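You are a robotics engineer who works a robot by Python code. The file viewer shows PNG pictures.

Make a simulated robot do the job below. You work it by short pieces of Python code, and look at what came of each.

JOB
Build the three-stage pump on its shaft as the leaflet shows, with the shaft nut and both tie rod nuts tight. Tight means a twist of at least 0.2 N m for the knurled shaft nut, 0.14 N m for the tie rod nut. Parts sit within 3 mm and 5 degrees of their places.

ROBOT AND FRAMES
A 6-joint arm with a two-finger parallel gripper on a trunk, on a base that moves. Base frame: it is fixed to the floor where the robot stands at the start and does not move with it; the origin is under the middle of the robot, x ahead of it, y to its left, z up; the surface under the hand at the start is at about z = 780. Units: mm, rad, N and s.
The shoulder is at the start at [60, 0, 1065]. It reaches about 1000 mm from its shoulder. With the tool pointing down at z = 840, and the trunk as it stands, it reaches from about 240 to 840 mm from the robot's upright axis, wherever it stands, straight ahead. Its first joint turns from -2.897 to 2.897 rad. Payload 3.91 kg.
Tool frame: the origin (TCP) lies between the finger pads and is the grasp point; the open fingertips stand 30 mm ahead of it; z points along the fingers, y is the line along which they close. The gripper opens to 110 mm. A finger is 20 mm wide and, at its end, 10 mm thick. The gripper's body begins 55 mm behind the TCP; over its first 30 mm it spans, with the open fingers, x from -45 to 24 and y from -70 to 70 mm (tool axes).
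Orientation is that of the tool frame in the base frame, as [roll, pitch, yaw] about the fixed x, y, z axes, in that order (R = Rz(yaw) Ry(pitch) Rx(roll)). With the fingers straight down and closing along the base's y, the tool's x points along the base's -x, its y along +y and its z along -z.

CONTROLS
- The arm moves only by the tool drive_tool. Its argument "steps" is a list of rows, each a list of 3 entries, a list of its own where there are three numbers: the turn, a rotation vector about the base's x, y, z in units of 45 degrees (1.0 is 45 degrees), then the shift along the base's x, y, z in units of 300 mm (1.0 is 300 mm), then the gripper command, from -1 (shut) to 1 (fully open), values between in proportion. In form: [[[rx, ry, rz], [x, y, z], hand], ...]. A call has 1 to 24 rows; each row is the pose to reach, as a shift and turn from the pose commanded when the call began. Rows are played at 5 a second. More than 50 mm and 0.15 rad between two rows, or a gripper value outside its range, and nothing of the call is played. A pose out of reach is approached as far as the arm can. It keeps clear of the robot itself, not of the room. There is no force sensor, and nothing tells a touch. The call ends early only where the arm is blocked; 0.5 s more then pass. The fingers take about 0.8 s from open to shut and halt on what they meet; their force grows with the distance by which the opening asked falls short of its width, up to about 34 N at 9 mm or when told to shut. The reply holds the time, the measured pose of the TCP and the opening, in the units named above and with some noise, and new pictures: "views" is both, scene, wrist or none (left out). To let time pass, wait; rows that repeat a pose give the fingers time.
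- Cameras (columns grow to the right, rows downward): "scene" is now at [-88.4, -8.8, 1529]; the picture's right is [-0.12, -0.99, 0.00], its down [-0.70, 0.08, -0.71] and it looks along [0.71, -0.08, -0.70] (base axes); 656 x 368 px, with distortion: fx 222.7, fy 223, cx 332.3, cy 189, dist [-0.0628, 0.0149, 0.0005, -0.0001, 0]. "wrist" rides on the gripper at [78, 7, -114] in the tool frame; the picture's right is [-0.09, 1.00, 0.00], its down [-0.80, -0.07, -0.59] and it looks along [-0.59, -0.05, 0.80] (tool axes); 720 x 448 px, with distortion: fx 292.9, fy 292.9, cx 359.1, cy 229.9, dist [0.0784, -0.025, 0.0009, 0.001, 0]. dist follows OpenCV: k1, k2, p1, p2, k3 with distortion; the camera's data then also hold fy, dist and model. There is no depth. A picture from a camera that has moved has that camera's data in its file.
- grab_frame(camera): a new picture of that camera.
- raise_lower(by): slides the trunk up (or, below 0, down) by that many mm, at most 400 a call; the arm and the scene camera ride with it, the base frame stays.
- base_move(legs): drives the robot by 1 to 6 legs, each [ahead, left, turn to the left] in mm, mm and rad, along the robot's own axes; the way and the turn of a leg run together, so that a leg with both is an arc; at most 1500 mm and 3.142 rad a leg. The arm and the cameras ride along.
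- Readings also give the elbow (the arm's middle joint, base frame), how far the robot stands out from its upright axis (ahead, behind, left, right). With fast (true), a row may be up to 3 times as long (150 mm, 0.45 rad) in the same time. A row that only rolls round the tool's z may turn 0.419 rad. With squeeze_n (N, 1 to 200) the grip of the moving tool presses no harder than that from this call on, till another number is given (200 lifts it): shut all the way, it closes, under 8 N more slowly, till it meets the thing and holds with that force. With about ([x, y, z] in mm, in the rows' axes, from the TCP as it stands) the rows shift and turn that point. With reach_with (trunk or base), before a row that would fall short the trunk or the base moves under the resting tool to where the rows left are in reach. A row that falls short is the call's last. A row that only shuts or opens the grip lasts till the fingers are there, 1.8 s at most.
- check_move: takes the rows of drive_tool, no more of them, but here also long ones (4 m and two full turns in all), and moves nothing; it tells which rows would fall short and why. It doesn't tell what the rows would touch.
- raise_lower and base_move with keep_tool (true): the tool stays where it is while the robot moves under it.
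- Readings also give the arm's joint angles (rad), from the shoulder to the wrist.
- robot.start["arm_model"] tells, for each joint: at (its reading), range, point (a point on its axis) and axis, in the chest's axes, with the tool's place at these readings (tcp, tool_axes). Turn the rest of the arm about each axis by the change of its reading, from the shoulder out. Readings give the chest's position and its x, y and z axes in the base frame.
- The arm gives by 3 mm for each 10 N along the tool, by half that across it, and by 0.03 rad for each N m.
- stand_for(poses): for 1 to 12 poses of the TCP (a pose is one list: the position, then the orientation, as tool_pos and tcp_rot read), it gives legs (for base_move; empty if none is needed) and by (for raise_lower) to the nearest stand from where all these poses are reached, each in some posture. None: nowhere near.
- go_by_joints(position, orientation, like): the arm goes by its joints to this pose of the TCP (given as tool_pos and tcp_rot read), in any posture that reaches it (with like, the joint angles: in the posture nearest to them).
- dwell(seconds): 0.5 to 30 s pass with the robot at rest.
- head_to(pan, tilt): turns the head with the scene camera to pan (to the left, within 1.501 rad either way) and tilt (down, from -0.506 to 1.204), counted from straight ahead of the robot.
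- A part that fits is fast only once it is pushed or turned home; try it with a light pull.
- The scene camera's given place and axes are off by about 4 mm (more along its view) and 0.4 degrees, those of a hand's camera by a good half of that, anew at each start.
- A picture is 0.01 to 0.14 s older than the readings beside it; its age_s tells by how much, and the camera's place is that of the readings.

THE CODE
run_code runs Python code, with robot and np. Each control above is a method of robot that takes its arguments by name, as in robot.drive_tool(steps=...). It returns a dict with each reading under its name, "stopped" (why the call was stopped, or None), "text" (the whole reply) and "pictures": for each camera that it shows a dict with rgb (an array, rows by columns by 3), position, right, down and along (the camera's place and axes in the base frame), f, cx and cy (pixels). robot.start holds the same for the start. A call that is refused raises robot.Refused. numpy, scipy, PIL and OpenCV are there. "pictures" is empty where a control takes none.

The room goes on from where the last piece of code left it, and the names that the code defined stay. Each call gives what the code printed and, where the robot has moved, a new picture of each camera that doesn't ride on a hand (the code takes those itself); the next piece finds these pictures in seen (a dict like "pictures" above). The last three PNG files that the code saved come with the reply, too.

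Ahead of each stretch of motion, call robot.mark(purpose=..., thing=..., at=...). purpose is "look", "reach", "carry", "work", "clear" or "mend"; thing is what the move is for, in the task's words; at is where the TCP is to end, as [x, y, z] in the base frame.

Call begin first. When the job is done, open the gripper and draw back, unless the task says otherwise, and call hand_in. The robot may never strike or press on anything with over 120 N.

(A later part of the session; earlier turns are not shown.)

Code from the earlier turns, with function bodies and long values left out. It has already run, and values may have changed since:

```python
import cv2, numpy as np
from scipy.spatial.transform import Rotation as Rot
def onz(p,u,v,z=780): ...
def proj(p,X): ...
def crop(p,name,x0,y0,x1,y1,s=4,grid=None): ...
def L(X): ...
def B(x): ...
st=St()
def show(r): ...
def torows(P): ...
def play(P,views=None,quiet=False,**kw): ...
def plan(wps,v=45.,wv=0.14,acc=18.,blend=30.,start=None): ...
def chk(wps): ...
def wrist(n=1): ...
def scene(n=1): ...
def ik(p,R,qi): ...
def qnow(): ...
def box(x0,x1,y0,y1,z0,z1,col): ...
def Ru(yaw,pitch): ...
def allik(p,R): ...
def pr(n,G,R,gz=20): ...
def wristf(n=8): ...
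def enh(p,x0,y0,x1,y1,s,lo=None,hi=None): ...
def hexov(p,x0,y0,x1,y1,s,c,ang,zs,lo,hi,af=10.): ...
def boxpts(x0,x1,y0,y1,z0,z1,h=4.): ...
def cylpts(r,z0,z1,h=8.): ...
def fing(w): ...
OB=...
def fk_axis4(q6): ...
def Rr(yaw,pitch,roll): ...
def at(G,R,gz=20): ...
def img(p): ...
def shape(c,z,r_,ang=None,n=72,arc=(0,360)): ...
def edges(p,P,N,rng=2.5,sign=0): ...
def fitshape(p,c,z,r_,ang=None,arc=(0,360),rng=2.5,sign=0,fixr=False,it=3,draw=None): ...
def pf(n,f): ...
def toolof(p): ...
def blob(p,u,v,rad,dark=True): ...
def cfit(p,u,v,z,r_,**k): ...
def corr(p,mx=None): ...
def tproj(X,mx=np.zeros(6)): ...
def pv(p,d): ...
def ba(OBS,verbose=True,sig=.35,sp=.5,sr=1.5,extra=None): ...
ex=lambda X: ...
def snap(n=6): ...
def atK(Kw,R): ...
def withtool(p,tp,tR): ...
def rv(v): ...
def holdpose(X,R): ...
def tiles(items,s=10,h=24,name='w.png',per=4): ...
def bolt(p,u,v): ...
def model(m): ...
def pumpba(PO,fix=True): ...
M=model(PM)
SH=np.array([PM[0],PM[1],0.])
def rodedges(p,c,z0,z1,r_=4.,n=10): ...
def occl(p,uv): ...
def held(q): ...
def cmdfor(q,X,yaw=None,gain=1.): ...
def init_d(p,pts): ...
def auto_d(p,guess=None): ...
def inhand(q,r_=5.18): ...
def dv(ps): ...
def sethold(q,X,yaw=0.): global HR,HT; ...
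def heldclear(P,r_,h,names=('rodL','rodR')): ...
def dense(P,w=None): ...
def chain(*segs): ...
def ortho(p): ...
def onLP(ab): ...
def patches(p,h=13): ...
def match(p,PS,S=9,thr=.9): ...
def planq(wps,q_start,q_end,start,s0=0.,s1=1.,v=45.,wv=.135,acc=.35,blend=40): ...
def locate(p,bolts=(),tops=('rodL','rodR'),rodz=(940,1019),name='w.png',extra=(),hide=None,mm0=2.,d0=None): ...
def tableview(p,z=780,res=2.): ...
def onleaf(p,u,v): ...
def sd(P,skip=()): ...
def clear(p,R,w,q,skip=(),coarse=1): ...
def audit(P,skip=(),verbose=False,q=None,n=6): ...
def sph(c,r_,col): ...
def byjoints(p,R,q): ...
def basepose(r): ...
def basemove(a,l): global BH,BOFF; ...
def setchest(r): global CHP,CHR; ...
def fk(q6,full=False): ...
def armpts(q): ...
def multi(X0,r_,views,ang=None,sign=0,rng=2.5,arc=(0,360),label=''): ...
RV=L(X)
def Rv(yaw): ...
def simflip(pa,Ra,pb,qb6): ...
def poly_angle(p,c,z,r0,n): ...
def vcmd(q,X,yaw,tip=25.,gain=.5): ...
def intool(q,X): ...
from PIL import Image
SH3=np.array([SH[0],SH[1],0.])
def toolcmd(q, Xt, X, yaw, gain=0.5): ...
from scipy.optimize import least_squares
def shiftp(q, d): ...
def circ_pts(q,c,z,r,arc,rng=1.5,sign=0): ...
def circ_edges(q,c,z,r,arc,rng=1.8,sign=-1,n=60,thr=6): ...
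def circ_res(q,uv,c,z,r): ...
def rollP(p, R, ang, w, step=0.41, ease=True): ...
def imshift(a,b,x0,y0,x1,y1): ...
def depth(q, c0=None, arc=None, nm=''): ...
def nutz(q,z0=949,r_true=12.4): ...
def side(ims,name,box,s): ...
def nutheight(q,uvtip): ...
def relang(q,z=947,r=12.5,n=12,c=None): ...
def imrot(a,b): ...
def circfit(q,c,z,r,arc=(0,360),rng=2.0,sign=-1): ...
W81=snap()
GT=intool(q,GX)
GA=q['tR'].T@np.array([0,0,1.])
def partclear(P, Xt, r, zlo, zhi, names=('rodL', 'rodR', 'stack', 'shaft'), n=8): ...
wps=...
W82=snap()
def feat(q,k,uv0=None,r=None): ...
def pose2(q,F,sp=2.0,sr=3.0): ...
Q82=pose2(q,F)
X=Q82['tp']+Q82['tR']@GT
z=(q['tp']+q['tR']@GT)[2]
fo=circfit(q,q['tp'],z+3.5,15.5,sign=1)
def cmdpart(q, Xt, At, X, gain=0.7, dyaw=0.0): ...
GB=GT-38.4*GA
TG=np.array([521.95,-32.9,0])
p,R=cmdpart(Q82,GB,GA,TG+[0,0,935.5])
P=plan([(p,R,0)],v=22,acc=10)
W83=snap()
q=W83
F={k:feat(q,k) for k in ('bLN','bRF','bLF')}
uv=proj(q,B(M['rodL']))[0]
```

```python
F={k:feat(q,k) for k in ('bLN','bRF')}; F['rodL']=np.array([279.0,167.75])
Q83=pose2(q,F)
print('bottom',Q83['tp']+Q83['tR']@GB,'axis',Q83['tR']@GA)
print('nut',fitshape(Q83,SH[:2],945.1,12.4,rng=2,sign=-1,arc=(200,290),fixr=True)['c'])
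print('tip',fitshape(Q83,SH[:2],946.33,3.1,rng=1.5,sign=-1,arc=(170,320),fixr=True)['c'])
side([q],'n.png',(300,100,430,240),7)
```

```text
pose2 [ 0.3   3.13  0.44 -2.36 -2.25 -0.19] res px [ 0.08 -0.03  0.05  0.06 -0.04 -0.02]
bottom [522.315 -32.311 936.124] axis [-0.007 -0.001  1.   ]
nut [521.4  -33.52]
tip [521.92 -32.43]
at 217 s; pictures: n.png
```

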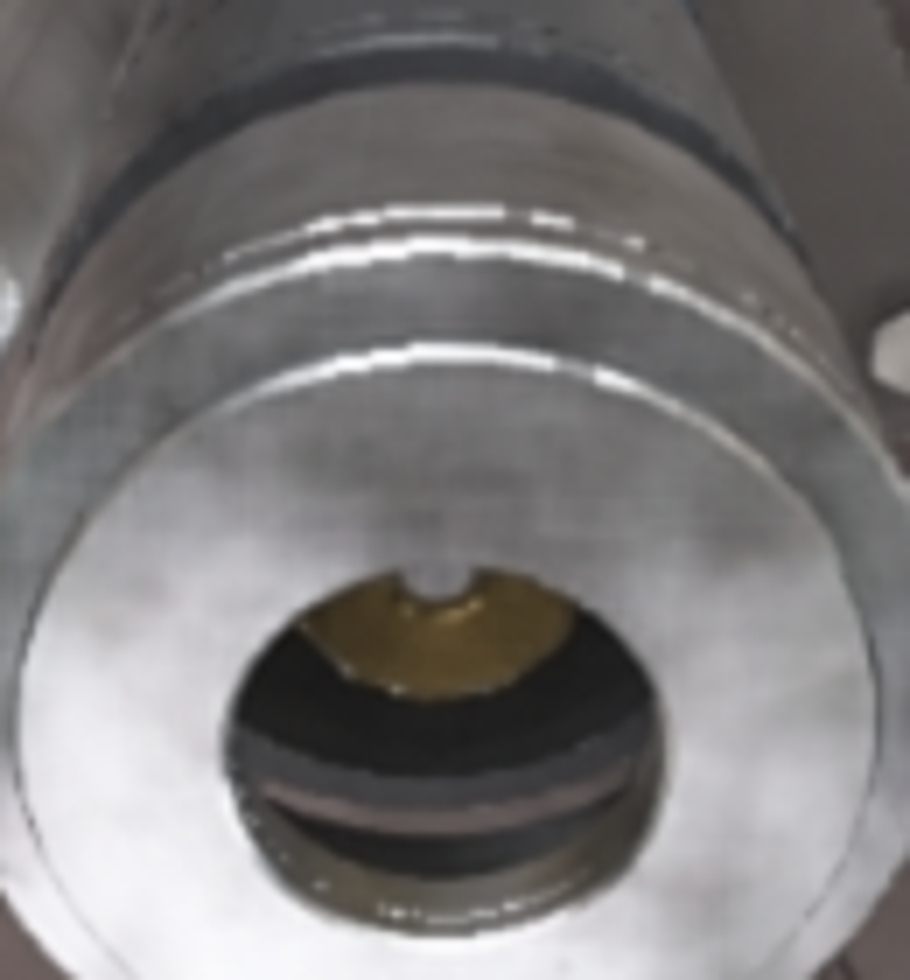

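```python
p,R=cmdpart(Q83,GB,GA,TG+[0,0,925.0],gain=0.6)
play([(p+[0,0,7],R,0),(p+[0,0,3],R,0),(p,R,0)])
W84=snap(); q=W84
F={k:feat(q,k) for k in ('bLN','bRF')}
uv=proj(shiftp(q,[0.3,2.5,0.4,-2,-2,0]),B(M['rodL']))[0]; print(uv)
side([q],'n2.png',(int(uv[0])-30,int(uv[1])-30,int(uv[0])+30,int(uv[1])+30),12)
side([W83,q],'n.png',(300,100,430,240),6)
```

```text
t 217.7 pos [523.5 -36.2 980.2] err [ 2.5 -0.8  5.1] roterr [0.011 0.009 0.   ] w 73.2 stop None q [0.318, 0.702, 0.0, 1.456, -0.002, 0.997, 1.682]
cam-derived tool [521.6 -36.2 980.8] d [ 0.6 -0.8  5.7] dr [0.01  0.008 0.003]
[268.114 173.336]
at 218 s; pictures: scene, n2.png, n.png
```

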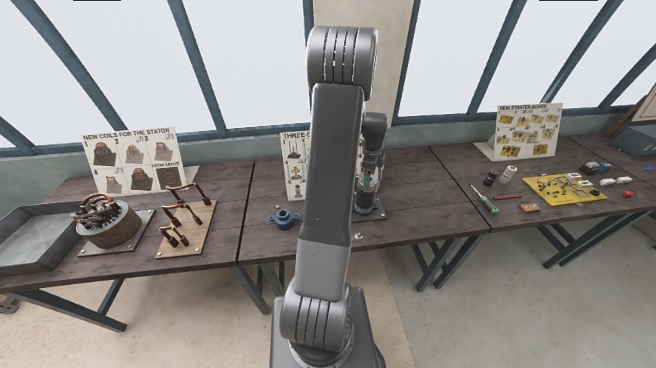

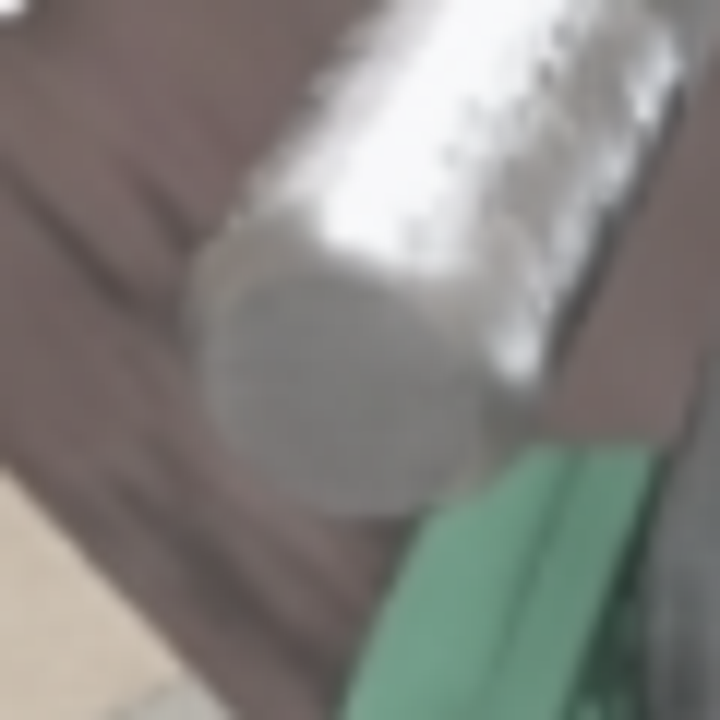

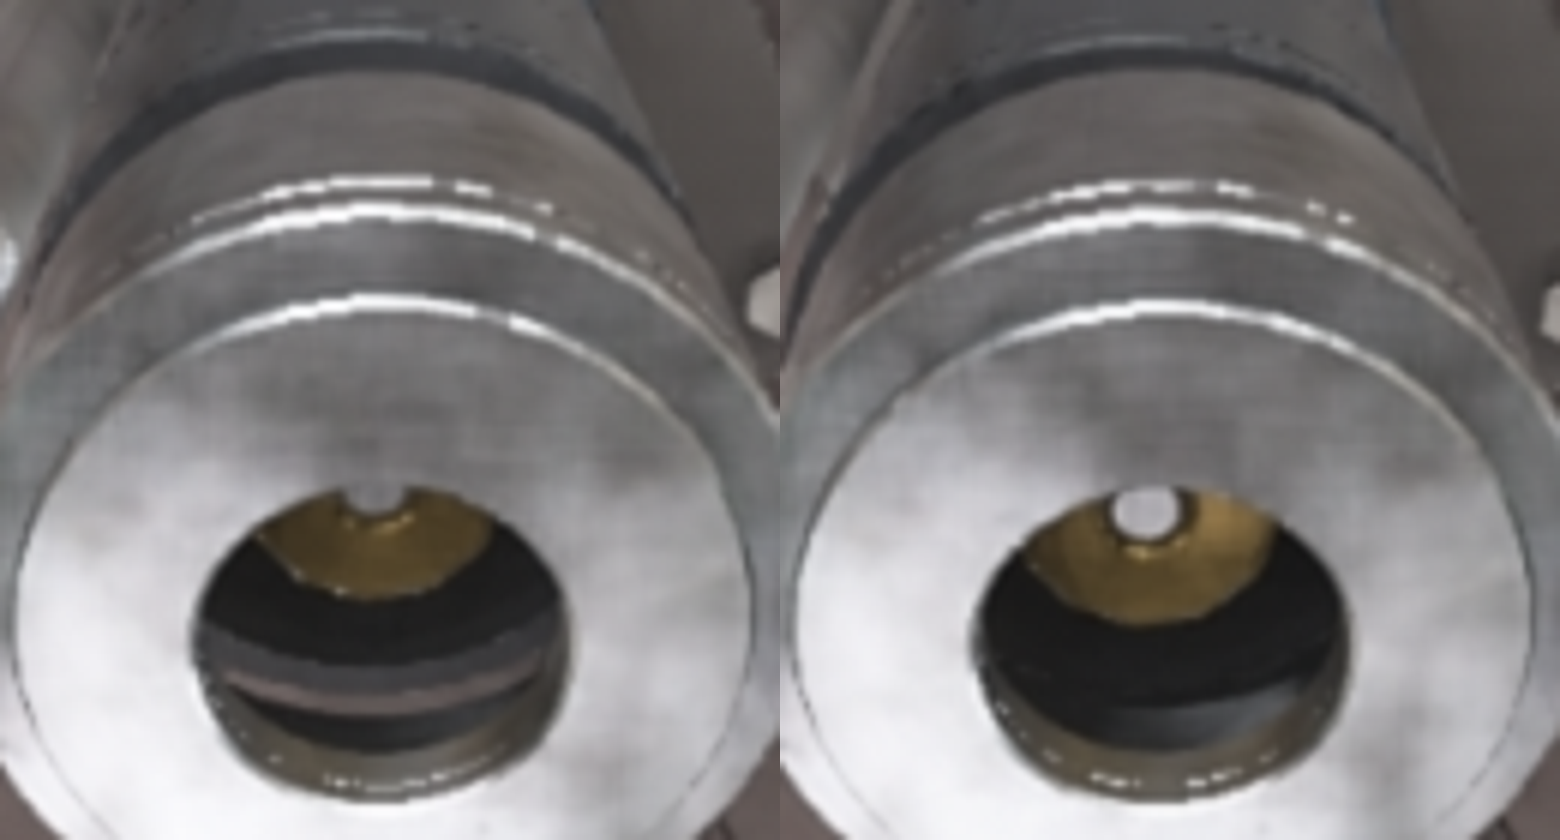

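```python
F['rodL']=np.array([238+350/12-.5,143+393/12-.5])
Q84=pose2(q,F)
print('bottom (old hold)',Q84['tp']+Q84['tR']@GB,'axis',Q84['tR']@GA)
print('tip',fitshape(Q84,SH[:2],946.33,3.1,rng=1.5,sign=-1,arc=(120,380),fixr=True)['c'])
def cylfit(q,Xt,At,circles,free=(1,1,1,1,1)):
    # pose of a held round part in the tool frame from its circles: (height along axis, radius, arc about tool x, sign)
    def geom(x):
        A=At+np.array([x[3],x[4],0])/1000; A=A/np.linalg.norm(A); return Xt+x[:3],A
    def pts(x,h,r,ang):
        X,A=geom(x); e1=np.array([1.,0,0]); e1=e1-A*(e1@A); e1/=np.linalg.norm(e1); e2=np.cross(A,e1)
        N=np.cos(ang)[:,None]*e1+np.sin(ang)[:,None]*e2
        return (X+h*A+r*N)@q['tR'].T+q['tp'],N@q['tR'].T
    x=np.zeros(5)
    for it in range(3):
        D=[]
        for h,r,arc,sg in circles:
            ang=np.radians(np.linspace(*arc,30)); Pp,N=pts(x,h,r,ang)
            uv,nn,s=edges(q,Pp,N,rng=2.0 if it==0 else 1.2,sign=sg); ok=np.abs(s)>6
            D.append((h,r,ang[ok],uv[ok],nn[ok]))
        def res(x): return np.concatenate([((proj(q,np.array([B(a) for a in pts(x,h,r,ang)[0]]))-uv)*nn).sum(1)/0.2 for h,r,ang,uv,nn in D]+[x[:3]/2,x[3:]/30])
        x=least_squares(res,x,loss='cauchy',jac='3-point').x
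    print('cylfit',np.round(x,2),np.round(np.median(abs(res(x)))*0.2,2))
    return geom(x)
CG=[(0,36.2,(60,300),-1),(3.5,15.5,(-70,70),1),(-38.4,36.3,(-50,50),-1)]
for w in (W81,W82,W83,W84): 
    Xt,At=cylfit(w,GT,GA,CG)
```

```text
pose2 [ 1.13  2.69  0.49 -3.15 -4.71 -0.17] res px [ 0.12 -0.03  0.05  0.05 -0.05 -0.01]
bottom (old hold) [522.498 -33.376 929.681] axis [ 0.005 -0.006  1.   ]
tip [521.84 -32.46]
cylfit [ 0.11 -0.06  0.23 17.38  0.74] 0.09
cylfit [-0.44 -0.2   1.32 33.21 -5.44] 0.19
cylfit [-0.34 -0.05  1.16 34.24  4.  ] 0.21
cylfit [-0.48 -0.08  1.17 19.55  0.98] 0.29
at 218 s; pictures: none, as the robot has not moved
```

```python
for nm,Q in (('83',Q83),('84',Q84)):
    for z,r,arc,sg in ((927.5,36.0,(25,110),1),(927.5,36.3,(225,265),1),(931.07,30.2,(220,270),1)):
        uv=circ_edges(Q,TG,z,r,arc,rng=3,sign=sg,n=12,thr=3)
        X=np.array([L(onz(Q,u,v,z))[:2]-TG[:2] for u,v in uv])
        if len(X): print(nm,z,r,np.round(np.degrees(np.arctan2(X[:,1],X[:,0]))).astype(int),np.round(np.linalg.norm(X,axis=1),1))
    zb=(Q['tp']+Q['tR']@GB)[2]
    uv=circ_edges(Q,(Q['tp']+Q['tR']@GB),zb,36.3,(25,110),rng=3,sign=-1,n=12,thr=3)
    X=np.array([L(onz(Q,u,v,zb))[:2]-TG[:2] for u,v in uv]); print(nm,'seat bottom',np.round(np.degrees(np.arctan2(X[:,1],X[:,0]))).astype(int),np.round(np.linalg.norm(X,axis=1),1))
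im=np.clip((np.float32(W84['rgb'])-30)*2.4,0,255); side([dict(rgb=im)],'n.png',(290,90,440,180),10)
```

```text
83 927.5 36.0 [ 25  32  39  46  53  60  68  75  82  89  96 103] [36.9 36.4 36.9 36.5 36.3 36.4 36.5 36.6 36.5 37.3 37.4 37.4]
83 927.5 36.3 [-135 -132 -128 -125 -122 -118 -115 -112 -108 -105 -102  -98] [36.4 36.7 37.  36.8 36.7 36.7 36.7 36.3 36.5 36.5 36.2 36.4]
83 931.07 30.2 [-140 -136 -132 -127 -123 -119 -115 -111 -107 -103  -98  -94] [30.5 30.4 30.4 30.4 30.4 30.3 30.4 30.2 30.3 30.4 30.  30.4]
83 seat bottom [ 26  33  40  46  53  60  67  74  81  88  95 102] [36.  35.9 35.8 35.7 35.8 35.7 35.7 35.9 35.8 35.9 36.  36.2]
84 927.5 36.0 [ 25  32  39  46  53  60  68  75  82  89  96 103] [36.6 36.8 36.6 36.4 36.5 36.6 36.7 36.8 36.9 37.5 37.5 37.6]
84 927.5 36.3 [-135 -132 -125 -122 -118 -115 -112 -108 -105 -102  -98] [38.8 38.8 35.1 35.  35.  35.1 35.1 35.  35.1 35.2 35.2]
84 931.07 30.2 [-127 -123 -119 -115 -111 -107 -103  -99  -95] [32.6 32.6 32.6 32.6 32.6 32.6 32.6 32.6 32.6]
84 seat bottom [ 24  31  38  45  52  59  66  74  81  88  95 102] [36.  35.8 35.6 35.5 35.3 35.1 35.1 35.1 35.1 35.  35.1 35.4]
at 218 s; pictures: n.png
```

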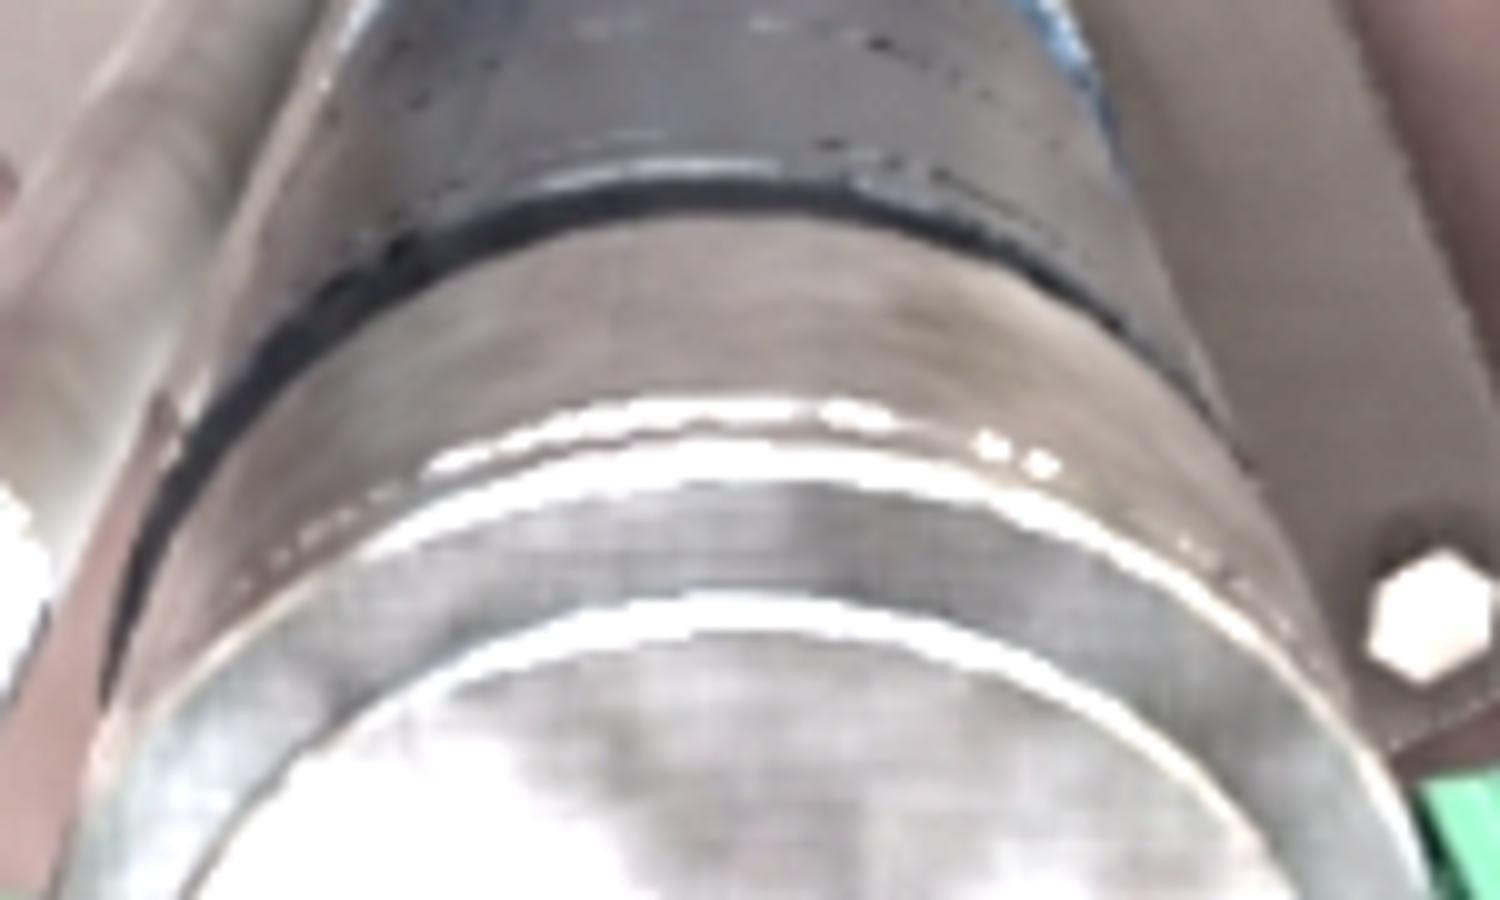

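```python
p=st.p.copy(); R=st.R.copy()
d=np.array([-0.7,1.4,0])
play([(p+[0,0,4.2],R,0),(p+d+[0,0,4.2],R,0),(p+d+[0,0,2],R,0),(p+d+[0,0,0],R,0)])
W85=snap(); q=W85
F={k:feat(q,k) for k in ('bLN','bRF')}
uv=proj(shiftp(q,[0.8,2.6,0.4,-2.5,-3,0]),B(M['rodL']))[0]; print(uv)
side([q],'n2.png',(int(uv[0])-30,int(uv[1])-30,int(uv[0])+30,int(uv[1])+30),12)
side([W84,q],'n.png',(300,100,430,240),6)
```

```text
t 218.7 pos [522.4 -33.8 977.5] err [2.1 0.2 2.4] roterr [-0.004  0.003 -0.001] w 73.1 stop None q [0.309, 0.698, 0.0, 1.471, -0.016, 0.977, 1.702]
cam-derived tool [520.  -33.7 978.8] d [-0.3  0.3  3.7] dr [-0.004  0.006  0.003]
[277.421 185.832]
at 219 s; pictures: scene, n2.png, n.png
```

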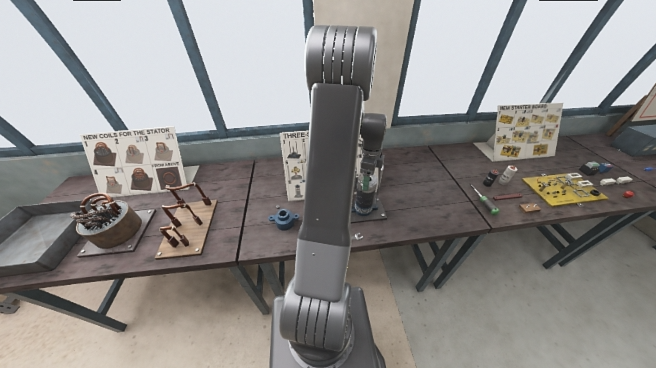

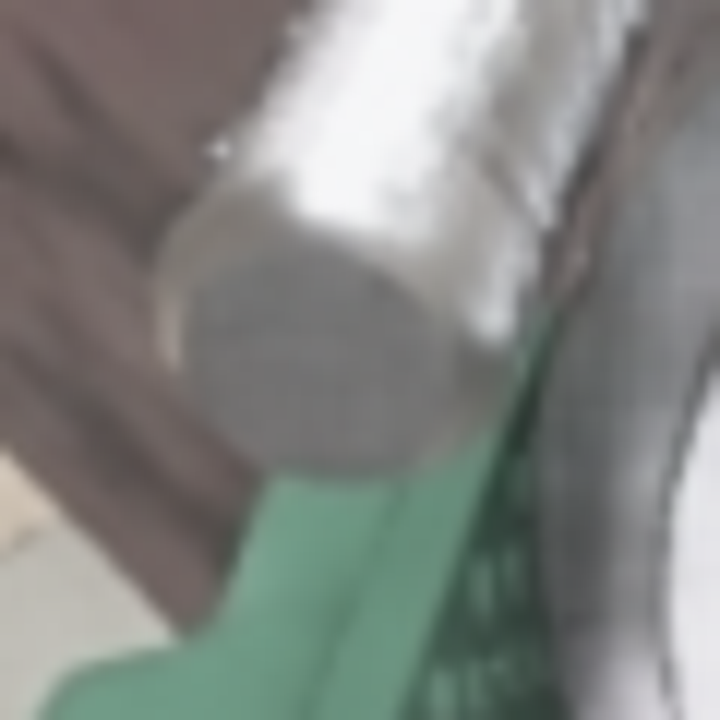

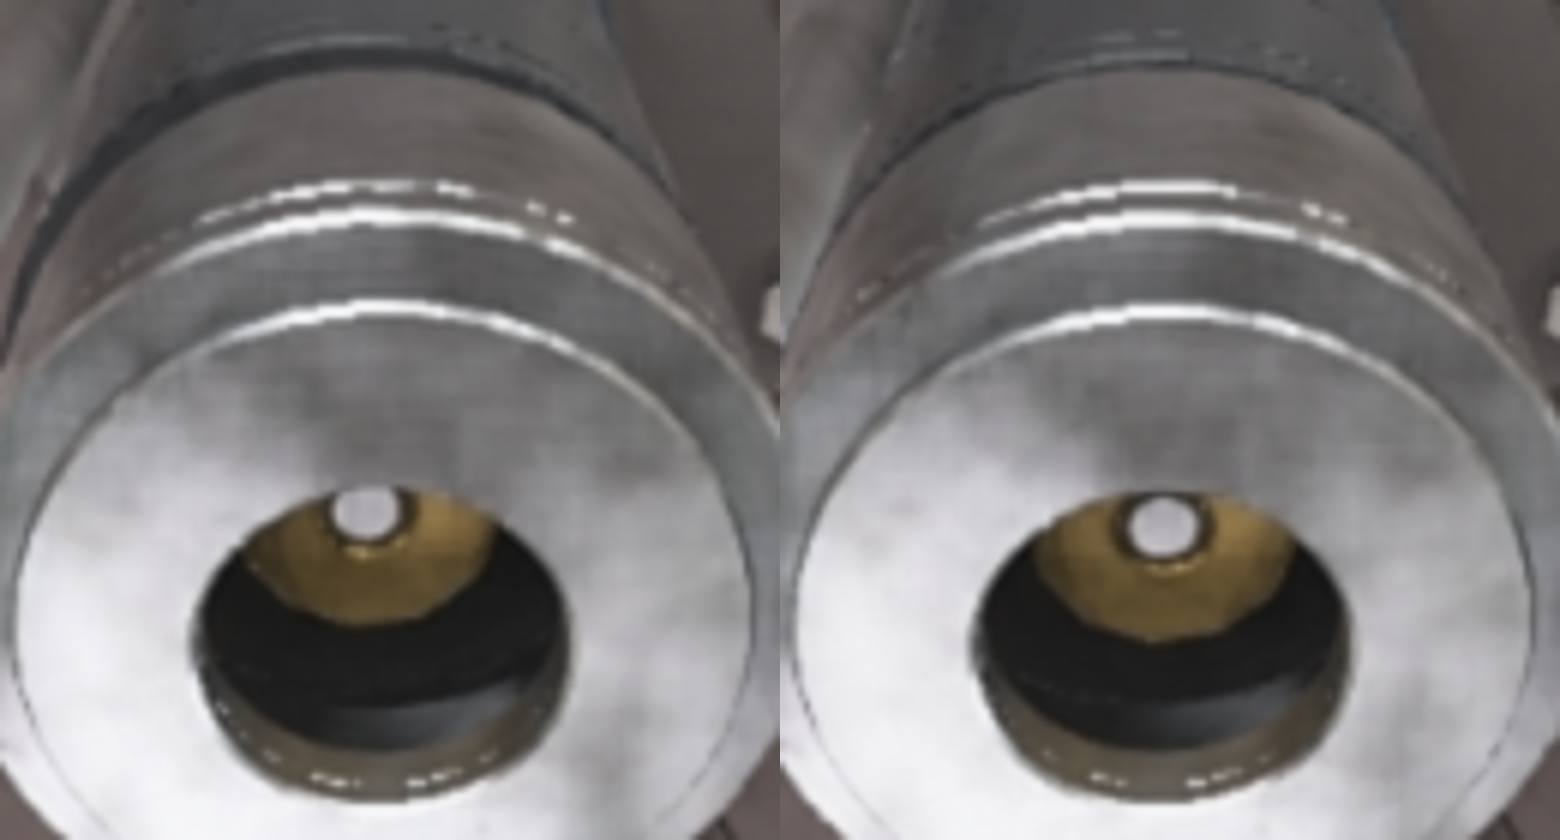

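```python
F['rodL']=np.array([247+325/12-.5,155+362/12-.5])
Q85=pose2(q,F)
print('bottom (old hold)',Q85['tp']+Q85['tR']@GB,'axis',Q85['tR']@GA)
p=st.p+[0,0,2.5]
robot.mark(purpose="clear",thing="valve seat (grey housing)",at=B(np.array([p[0],p[1],1030])).tolist())
play([(p,st.R,86),(p+[0,0,15],st.R,86),(p+[0,0,45],st.R,86)])
W86=snap(); q=W86
Image.fromarray(np.clip(q['rgb'],0,255).astype(np.uint8)).resize((1440,896),Image.LANCZOS).save('w.png')
uv=proj(shiftp(q,[0.8,2.6,0.4,-2.5,-3,0]),B(M['rodL']))[0]; print(uv)
side([q],'n2.png',(int(uv[0])-20,int(uv[1])-20,int(uv[0])+20,int(uv[1])+20),16)
```

```text
pose2 [ 1.76  2.12  0.82  0.07 -4.59 -1.14] res px [ 0.11 -0.13 -0.    0.05 -0.03  0.02]
bottom (old hold) [521.623 -32.027 928.012] axis [0.003 0.005 1.   ]
t 219.8 pos [ 522.   -34.7 1023.2] err [ 1.6 -0.7  0.6] roterr [ 0.007  0.004 -0.002] w 86.3 stop None q [0.314, 0.632, 0.0, 1.426, -0.005, 1.089, 1.689]
cam-derived tool [ 521.   -34.8 1024.3] d [ 0.6 -0.9  1.6] dr [0.005 0.004 0.002]
[299.042 126.177]
at 220 s; pictures: scene, w.png, n2.png
```

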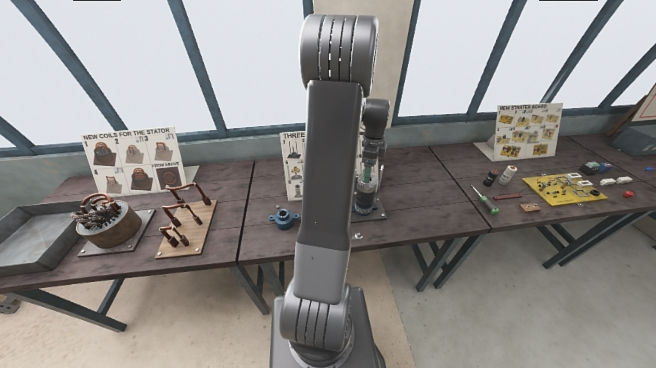

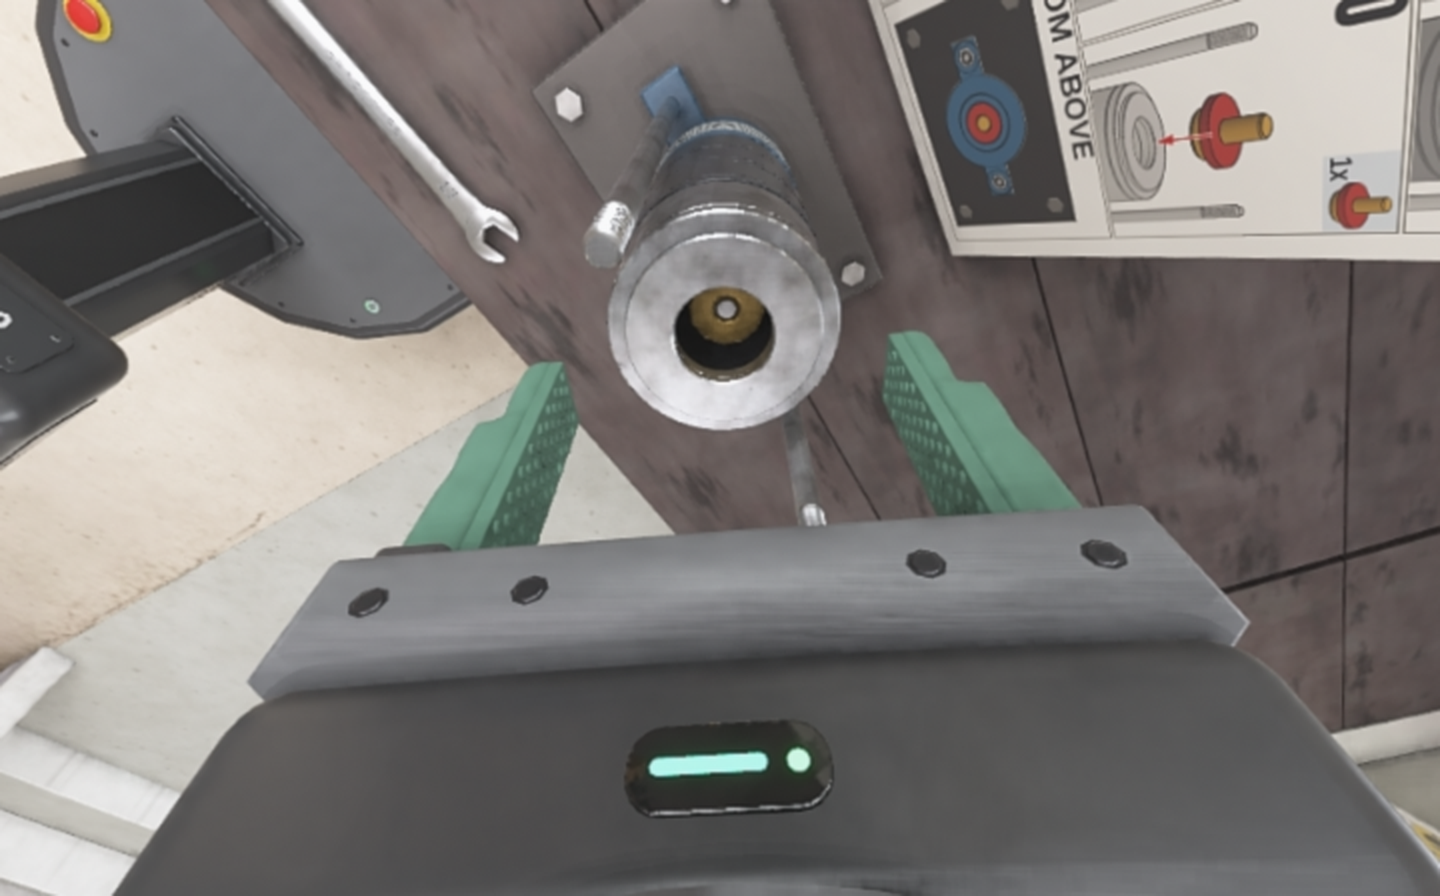

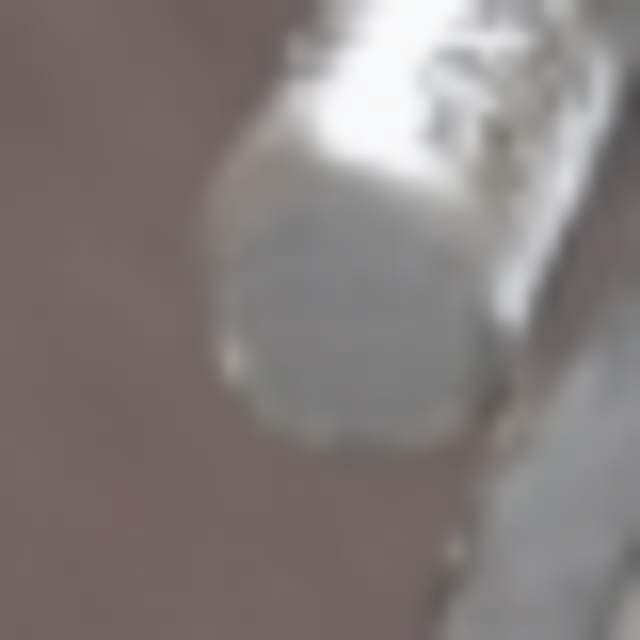

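```python
F={k:feat(q,k) for k in ('bLN','bRF')}; F['rodL']=np.array([279+358/16-.5,106+305/16-.5]); F['shaft']=feat(q,'shaft',(363.5,154),r=3.1)
Q86=pose2(q,F)
for z in (965,966.5,968):
    print(z,'outer',circfit(Q86,TG,z,36.2,arc=(130,360)),'hole',circfit(Q86,TG,z+3.5,15.5,sign=1))
OB['stack']=(SH[0],SH[1],37,970); OB.pop('shaft',None)
print(RV)
wps=[(np.array([521,-34,1080.]),Rv(-115),70),(np.array([535,70,1085.]),Rv(-115),45),(np.array([560,160,990.]),Rv(-115),32),(np.array([RV[0],RV[1],865.]),Rv(-115),32)]
P=plan(wps,v=48,blend=22)
audit(P)
for a in P: print(np.round(a[0],1),round(a[2]))
```

```text
pose2 [ 0.05  2.53  0.9  -2.89 -5.62  0.3 ] res px [ 0.12 -0.02 -0.01  0.12 -0.16  0.03  0.19 -0.13]
965 outer (array([520.77, -32.28,  36.47]), 72, 0.09) hole (array([521.  , -31.94,  15.83]), 72, 0.12)
966.5 outer (array([521.09, -31.69,  36.14]), 72, 0.08) hole (array([521.34, -31.34,  15.7 ]), 72, 0.12)
968 outer (array([521.41, -31.09,  35.83]), 72, 0.08) hole (array([521.67, -30.72,  15.56]), 72, 0.12)
[564.031 166.019 810.354]
rows 11 q end [ -5.  51.  88.  -0.  41. 120.] maxstep [6. 5. 2. 0. 6. 6.] lim margin [146.  67.  64. 164.  45.  52.] min|q5| 41.0
{'fing-red': 24.0, 'fing-rodL': 32.6, 'fing-stack': 33.8, 'fing-rodR': 34.2, 'fing-leaflet': 48.8, 'body-leaflet': 52.2}
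[ 520.5  -34.  1033.7] 83
[ 520.9  -33.5 1063.5] 74
[ 525.1   -3.3 1081.5] 63
[ 531.7   45.2 1083.8] 51
[ 539.5   86.2 1067.9] 43
[ 548.5  118.7 1033.6] 38
[557.6 151.1 998.2] 33
[561.2 161.8 953. ] 32
[562.7 164.  906. ] 32
[563.7 165.5 876. ] 32
[564. 166. 865.] 32
at 220 s; pictures: none, as the robot has not moved
```

```python
robot.mark(purpose="reach",thing="red valve",at=B(np.array([RV[0],RV[1],826])).tolist())
play(P)
W87=snap(); q=W87
Image.fromarray(np.clip(q['rgb'],0,255).astype(np.uint8)).resize((1440,896),Image.LANCZOS).save('w.png')
crop(q,'n.png',310,110,420,220,8,False)
```

```text
t 222.5 pos [564.  167.3 865.1] err [-0.   1.3  0.1] roterr [ 0.007 -0.001 -0.002] w 32.2 stop None q [-0.089, 0.885, 0.0, 1.539, 0.01, 0.716, 2.086]
cam-derived tool [564.  167.6 865.5] d [-0.   1.5  0.5] dr [ 0.005 -0.002 -0.   ]
at 223 s; pictures: scene, w.png, n.png
```

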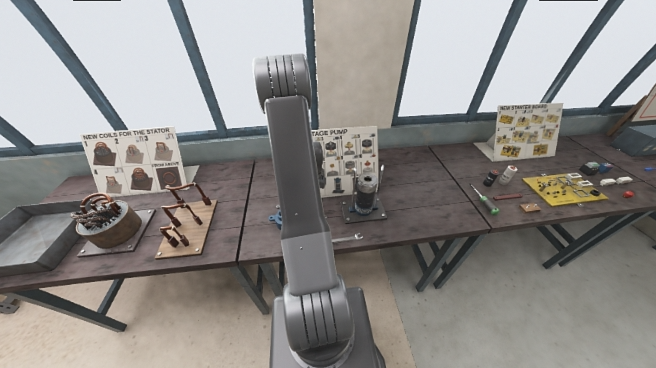

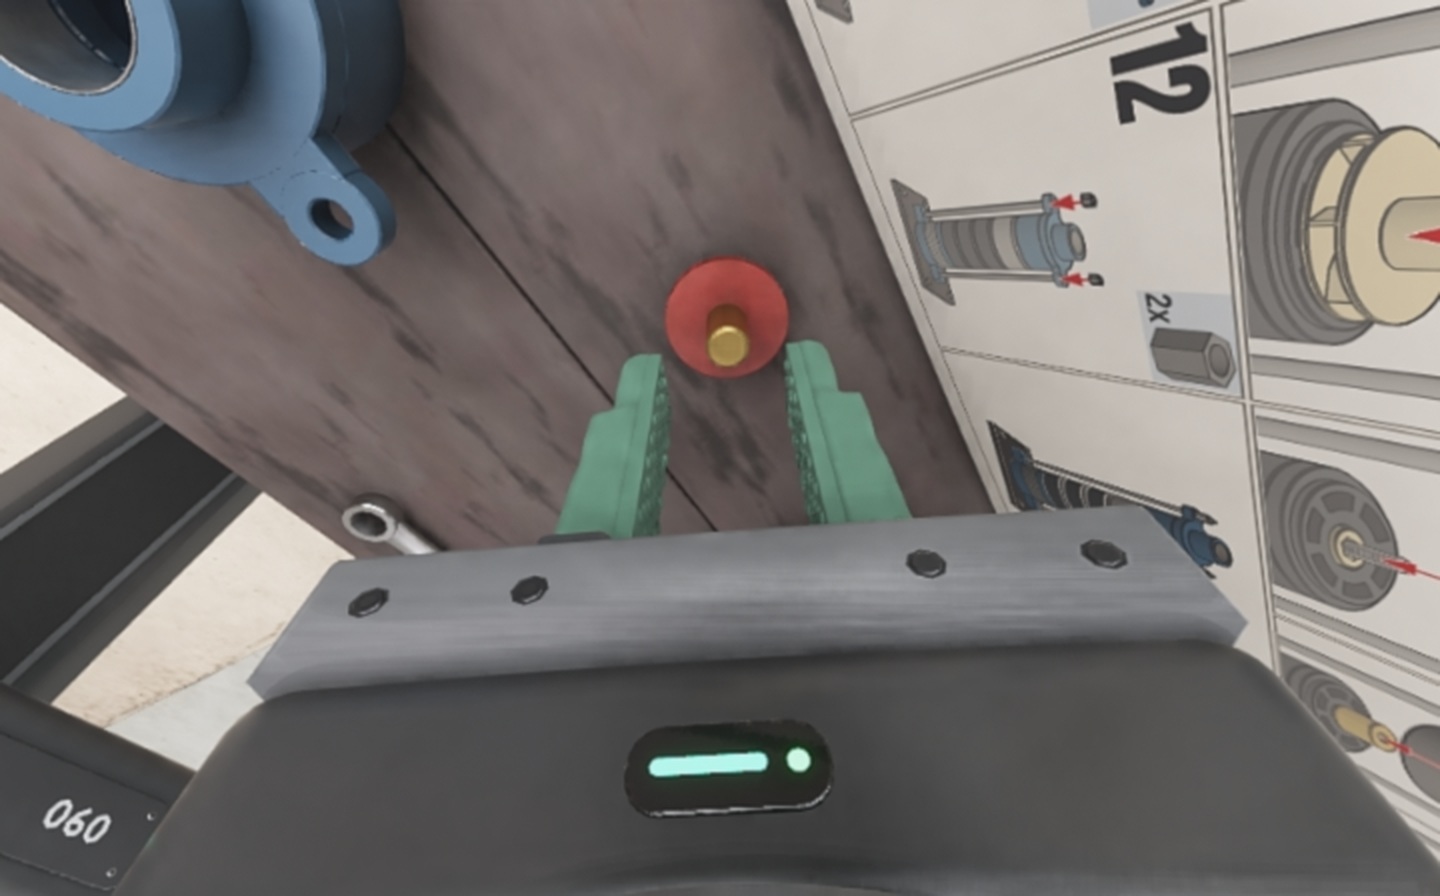

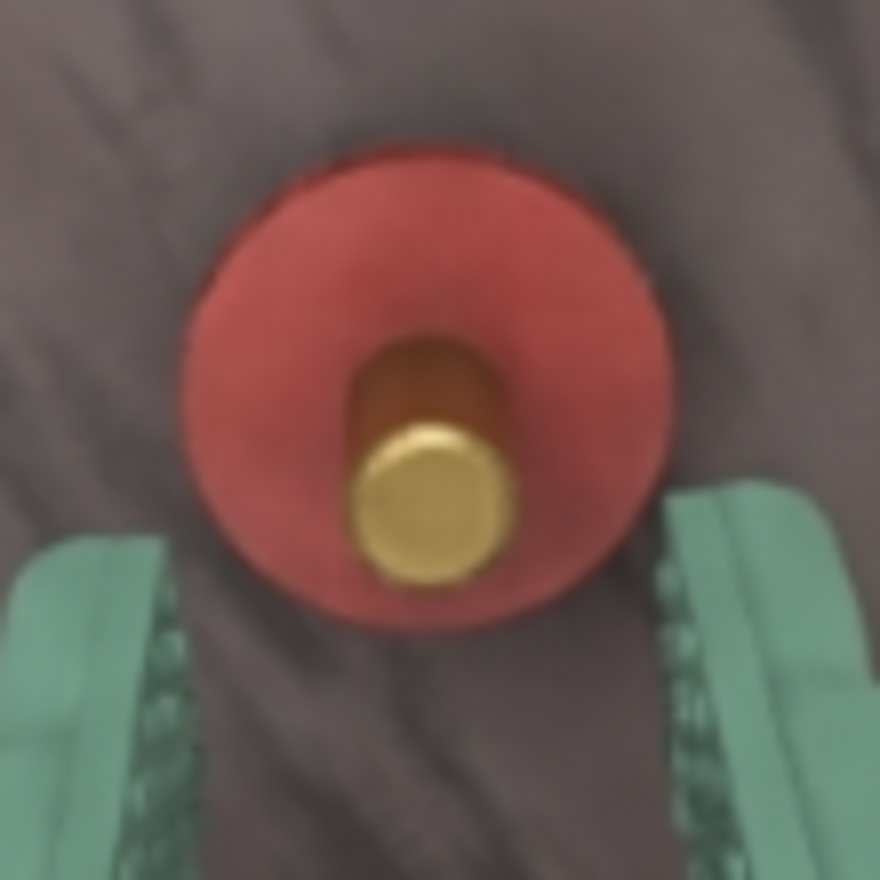

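```python
for z in (808,810.4,813):
    print(z,circfit(q,L(onz(q,310+432/8-.5,110+505/8-.5,z)),z,6.2,rng=1.2,arc=(130,360)))
def redimg(q):
    o=dict(q); r=np.float32(q['rgb']); g=np.clip((r[...,0]-r[...,1])*2+40,0,255); o['rgb']=np.dstack([g,g,g]); o.pop('img',None); return o
for z in (786,789,792):
    print(z,circfit(q,L(onz(q,310+430/8-.5,110+392/8-.5,z)),z,20.5,rng=1.5,arc=(0,130)),circfit(redimg(q),L(onz(q,310+430/8-.5,110+392/8-.5,z)),z,20.5,rng=1.5,arc=(140,350)))
print('stem foot front',L(onz(q,310+428/8-.5,110+335/8-.5,790)))
```

```text
808 (array([563.03, 164.29,   5.94]), 72, 0.07)
810.4 (array([563.56, 165.28,   5.85]), 72, 0.07)
813 (array([564.13, 166.37,   5.77]), 72, 0.08)
786 (array([562.82, 163.6 ,  21.4 ]), 72, 0.06) (array([562.79, 163.71,  21.22]), 72, 0.07)
789 (array([563.42, 164.72,  21.07]), 72, 0.06) (array([563.37, 164.82,  20.89]), 72, 0.07)
792 (array([564.02, 165.86,  20.71]), 72, 0.06) (array([563.96, 165.93,  20.56]), 72, 0.07)
stem foot front [566.904 170.922 790.   ]
at 223 s; pictures: none, as the robot has not moved
```

```python
RV=np.array([563.6,165.3,810.4])
p,R=vcmd(W87,np.array([RV[0],RV[1],795.5]),-115,tip=30,gain=0.7)
P=[(a,b,28) for a,b,c in plan([(p,R,28)],v=20,acc=10)]
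play(P)
W88=snap(); q=W88
f=circfit(q,RV,810.4,5.9,rng=1.5); print(f,intool(q,np.r_[f[0][:2],810.4]))
f=circfit(q,RV,790.2,20.9,rng=1.5,arc=(20,110)); print(f,intool(q,np.r_[f[0][:2],790.2]))
crop(q,'n.png',310,120,420,240,7,False)
```

```text
t 223.8 pos [564.4 164.3 826.1] err [0.8 0.5 1.1] roterr [ 0.002  0.003 -0.001] w 28.2 stop None q [-0.087, 0.967, 0.0, 1.536, -0.003, 0.642, 2.094]
cam-derived tool [565.  165.  826.1] d [1.3 1.3 1.1] dr [ 0.     0.004 -0.   ]
(array([564.42, 165.09,   6.06]), 72, 0.14) [-0.098 -0.442 15.74 ]
(array([564.45, 164.84,  20.85]), 72, 0.05) [-0.207 -0.23  35.941]
at 224 s; pictures: scene, n.png
```

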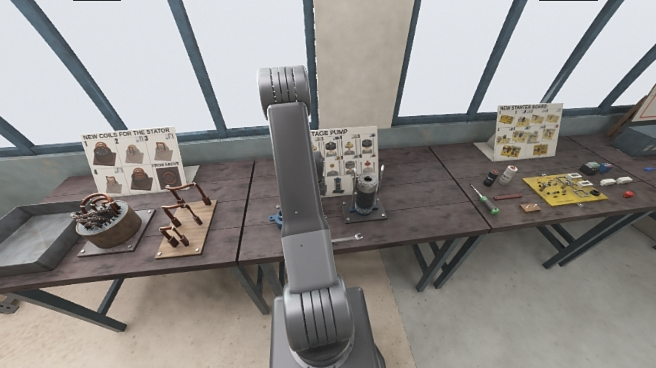

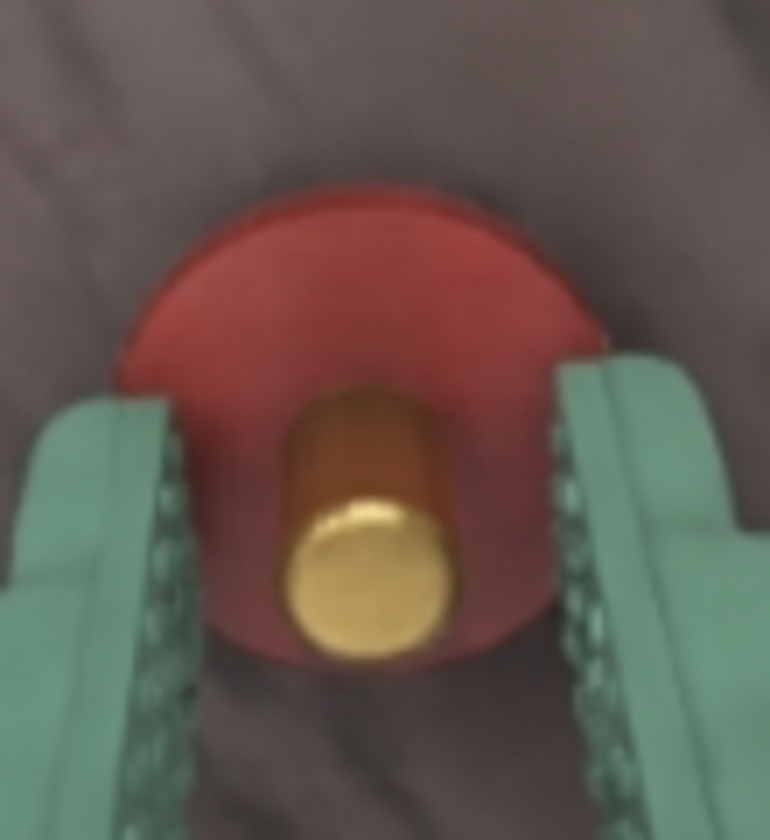

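```python
play([(st.p,st.R,0),(st.p,st.R,0)])
W89=snap(); q=W89
f=circfit(q,q['tp'],790.2,20.9,rng=1.5,arc=(20,110)); print(f); 
f=fitshape(q,q['tp'][:2],790.2,20.85,rng=1.5,sign=-1,arc=(15,115),fixr=True)
VT=intool(q,np.r_[f['c'],790.2]); VA=q['tR'].T@np.array([0,0,1.]); print(VT,VA)
f=circfit(q,q['tp'],810.4,6,rng=1.5); print(f,intool(q,np.r_[f[0][:2],810.4]))
OB.pop('red',None)
TG=np.array([521.3,-32.1,0])
wps=[(np.array([560,162,900.]),Rv(-115),0),(np.array([540,110,1075.]),Rv(-115),0),(np.array([527,30,1095.]),Rv(-115),0),(TG+[0,0,1095],Rv(-115),0),(TG+[0,0,1052],Rv(-115),0)]
P=plan(wps,v=45,blend=22)
audit([(a,b,12) for a,b,c in P])
print(partclear(P,VT,21,-12,0,names=('rodL','rodR','stack','head','lug1')))
if st.last['grip_width']>9 and st.last['grip_width']<14:
    robot.mark(purpose="carry",thing="red valve",at=B(TG+[0,0,1010]).tolist())
    play(P)
    W90=snap(); q=W90
    Image.fromarray(np.clip(q['rgb'],0,255).astype(np.uint8)).resize((1440,896),Image.LANCZOS).save('w.png')
    side([W89,q],'n.png',(305,105,425,235),6)
```

```text
t 224.7 pos [564.1 164.4 826.4] err [0.5 0.7 1.4] roterr [ 0.002  0.003 -0.001] w 12.7 stop None q [-0.089, 0.967, 0.0, 1.536, -0.003, 0.644, 2.094]
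cam-derived tool [564.8 165.2 826.5] d [1.2 1.5 1.5] dr [ 0.     0.005 -0.   ]
(array([564.65, 165.09,  20.73]), 72, 0.05)
[-0.063  0.04  36.283] [-0.006 -0.005 -1.   ]
(array([564.7 , 165.44,   6.11]), 72, 0.2) [ 0.289 -0.142 16.082]
rows 12 q end [18. 34. 80. -0. 66. 97.] maxstep [5. 5. 2. 0. 6. 5.] lim margin [146.  64.  63. 164.  44.  52.] min|q5| 38.0
{'fing-table': 26.0, 'fing-rodL': 31.3, 'fing-rodR': 31.9, 'body-leaflet': 38.3, 'fing-leaflet': 42.9, 'fing-nutB': 44.1}
{'rodL': np.float64(18.8), 'rodR': np.float64(25.4), 'stack': np.float64(33.7), 'head': np.float64(91.2), 'lug1': np.float64(76.3)}
t 227.6 pos [ 522.   -33.6 1051.9] err [ 0.7 -1.5 -0.1] roterr [ 0.001  0.004 -0.001] w 12.7 stop None q [0.312, 0.593, 0.0, 1.396, -0.002, 1.154, 1.691]
cam-derived tool [ 520.3  -32.1 1054.4] d [-1.  -0.   2.4] dr [-0.002  0.003  0.001]
at 228 s; pictures: scene, w.png, n.png
```

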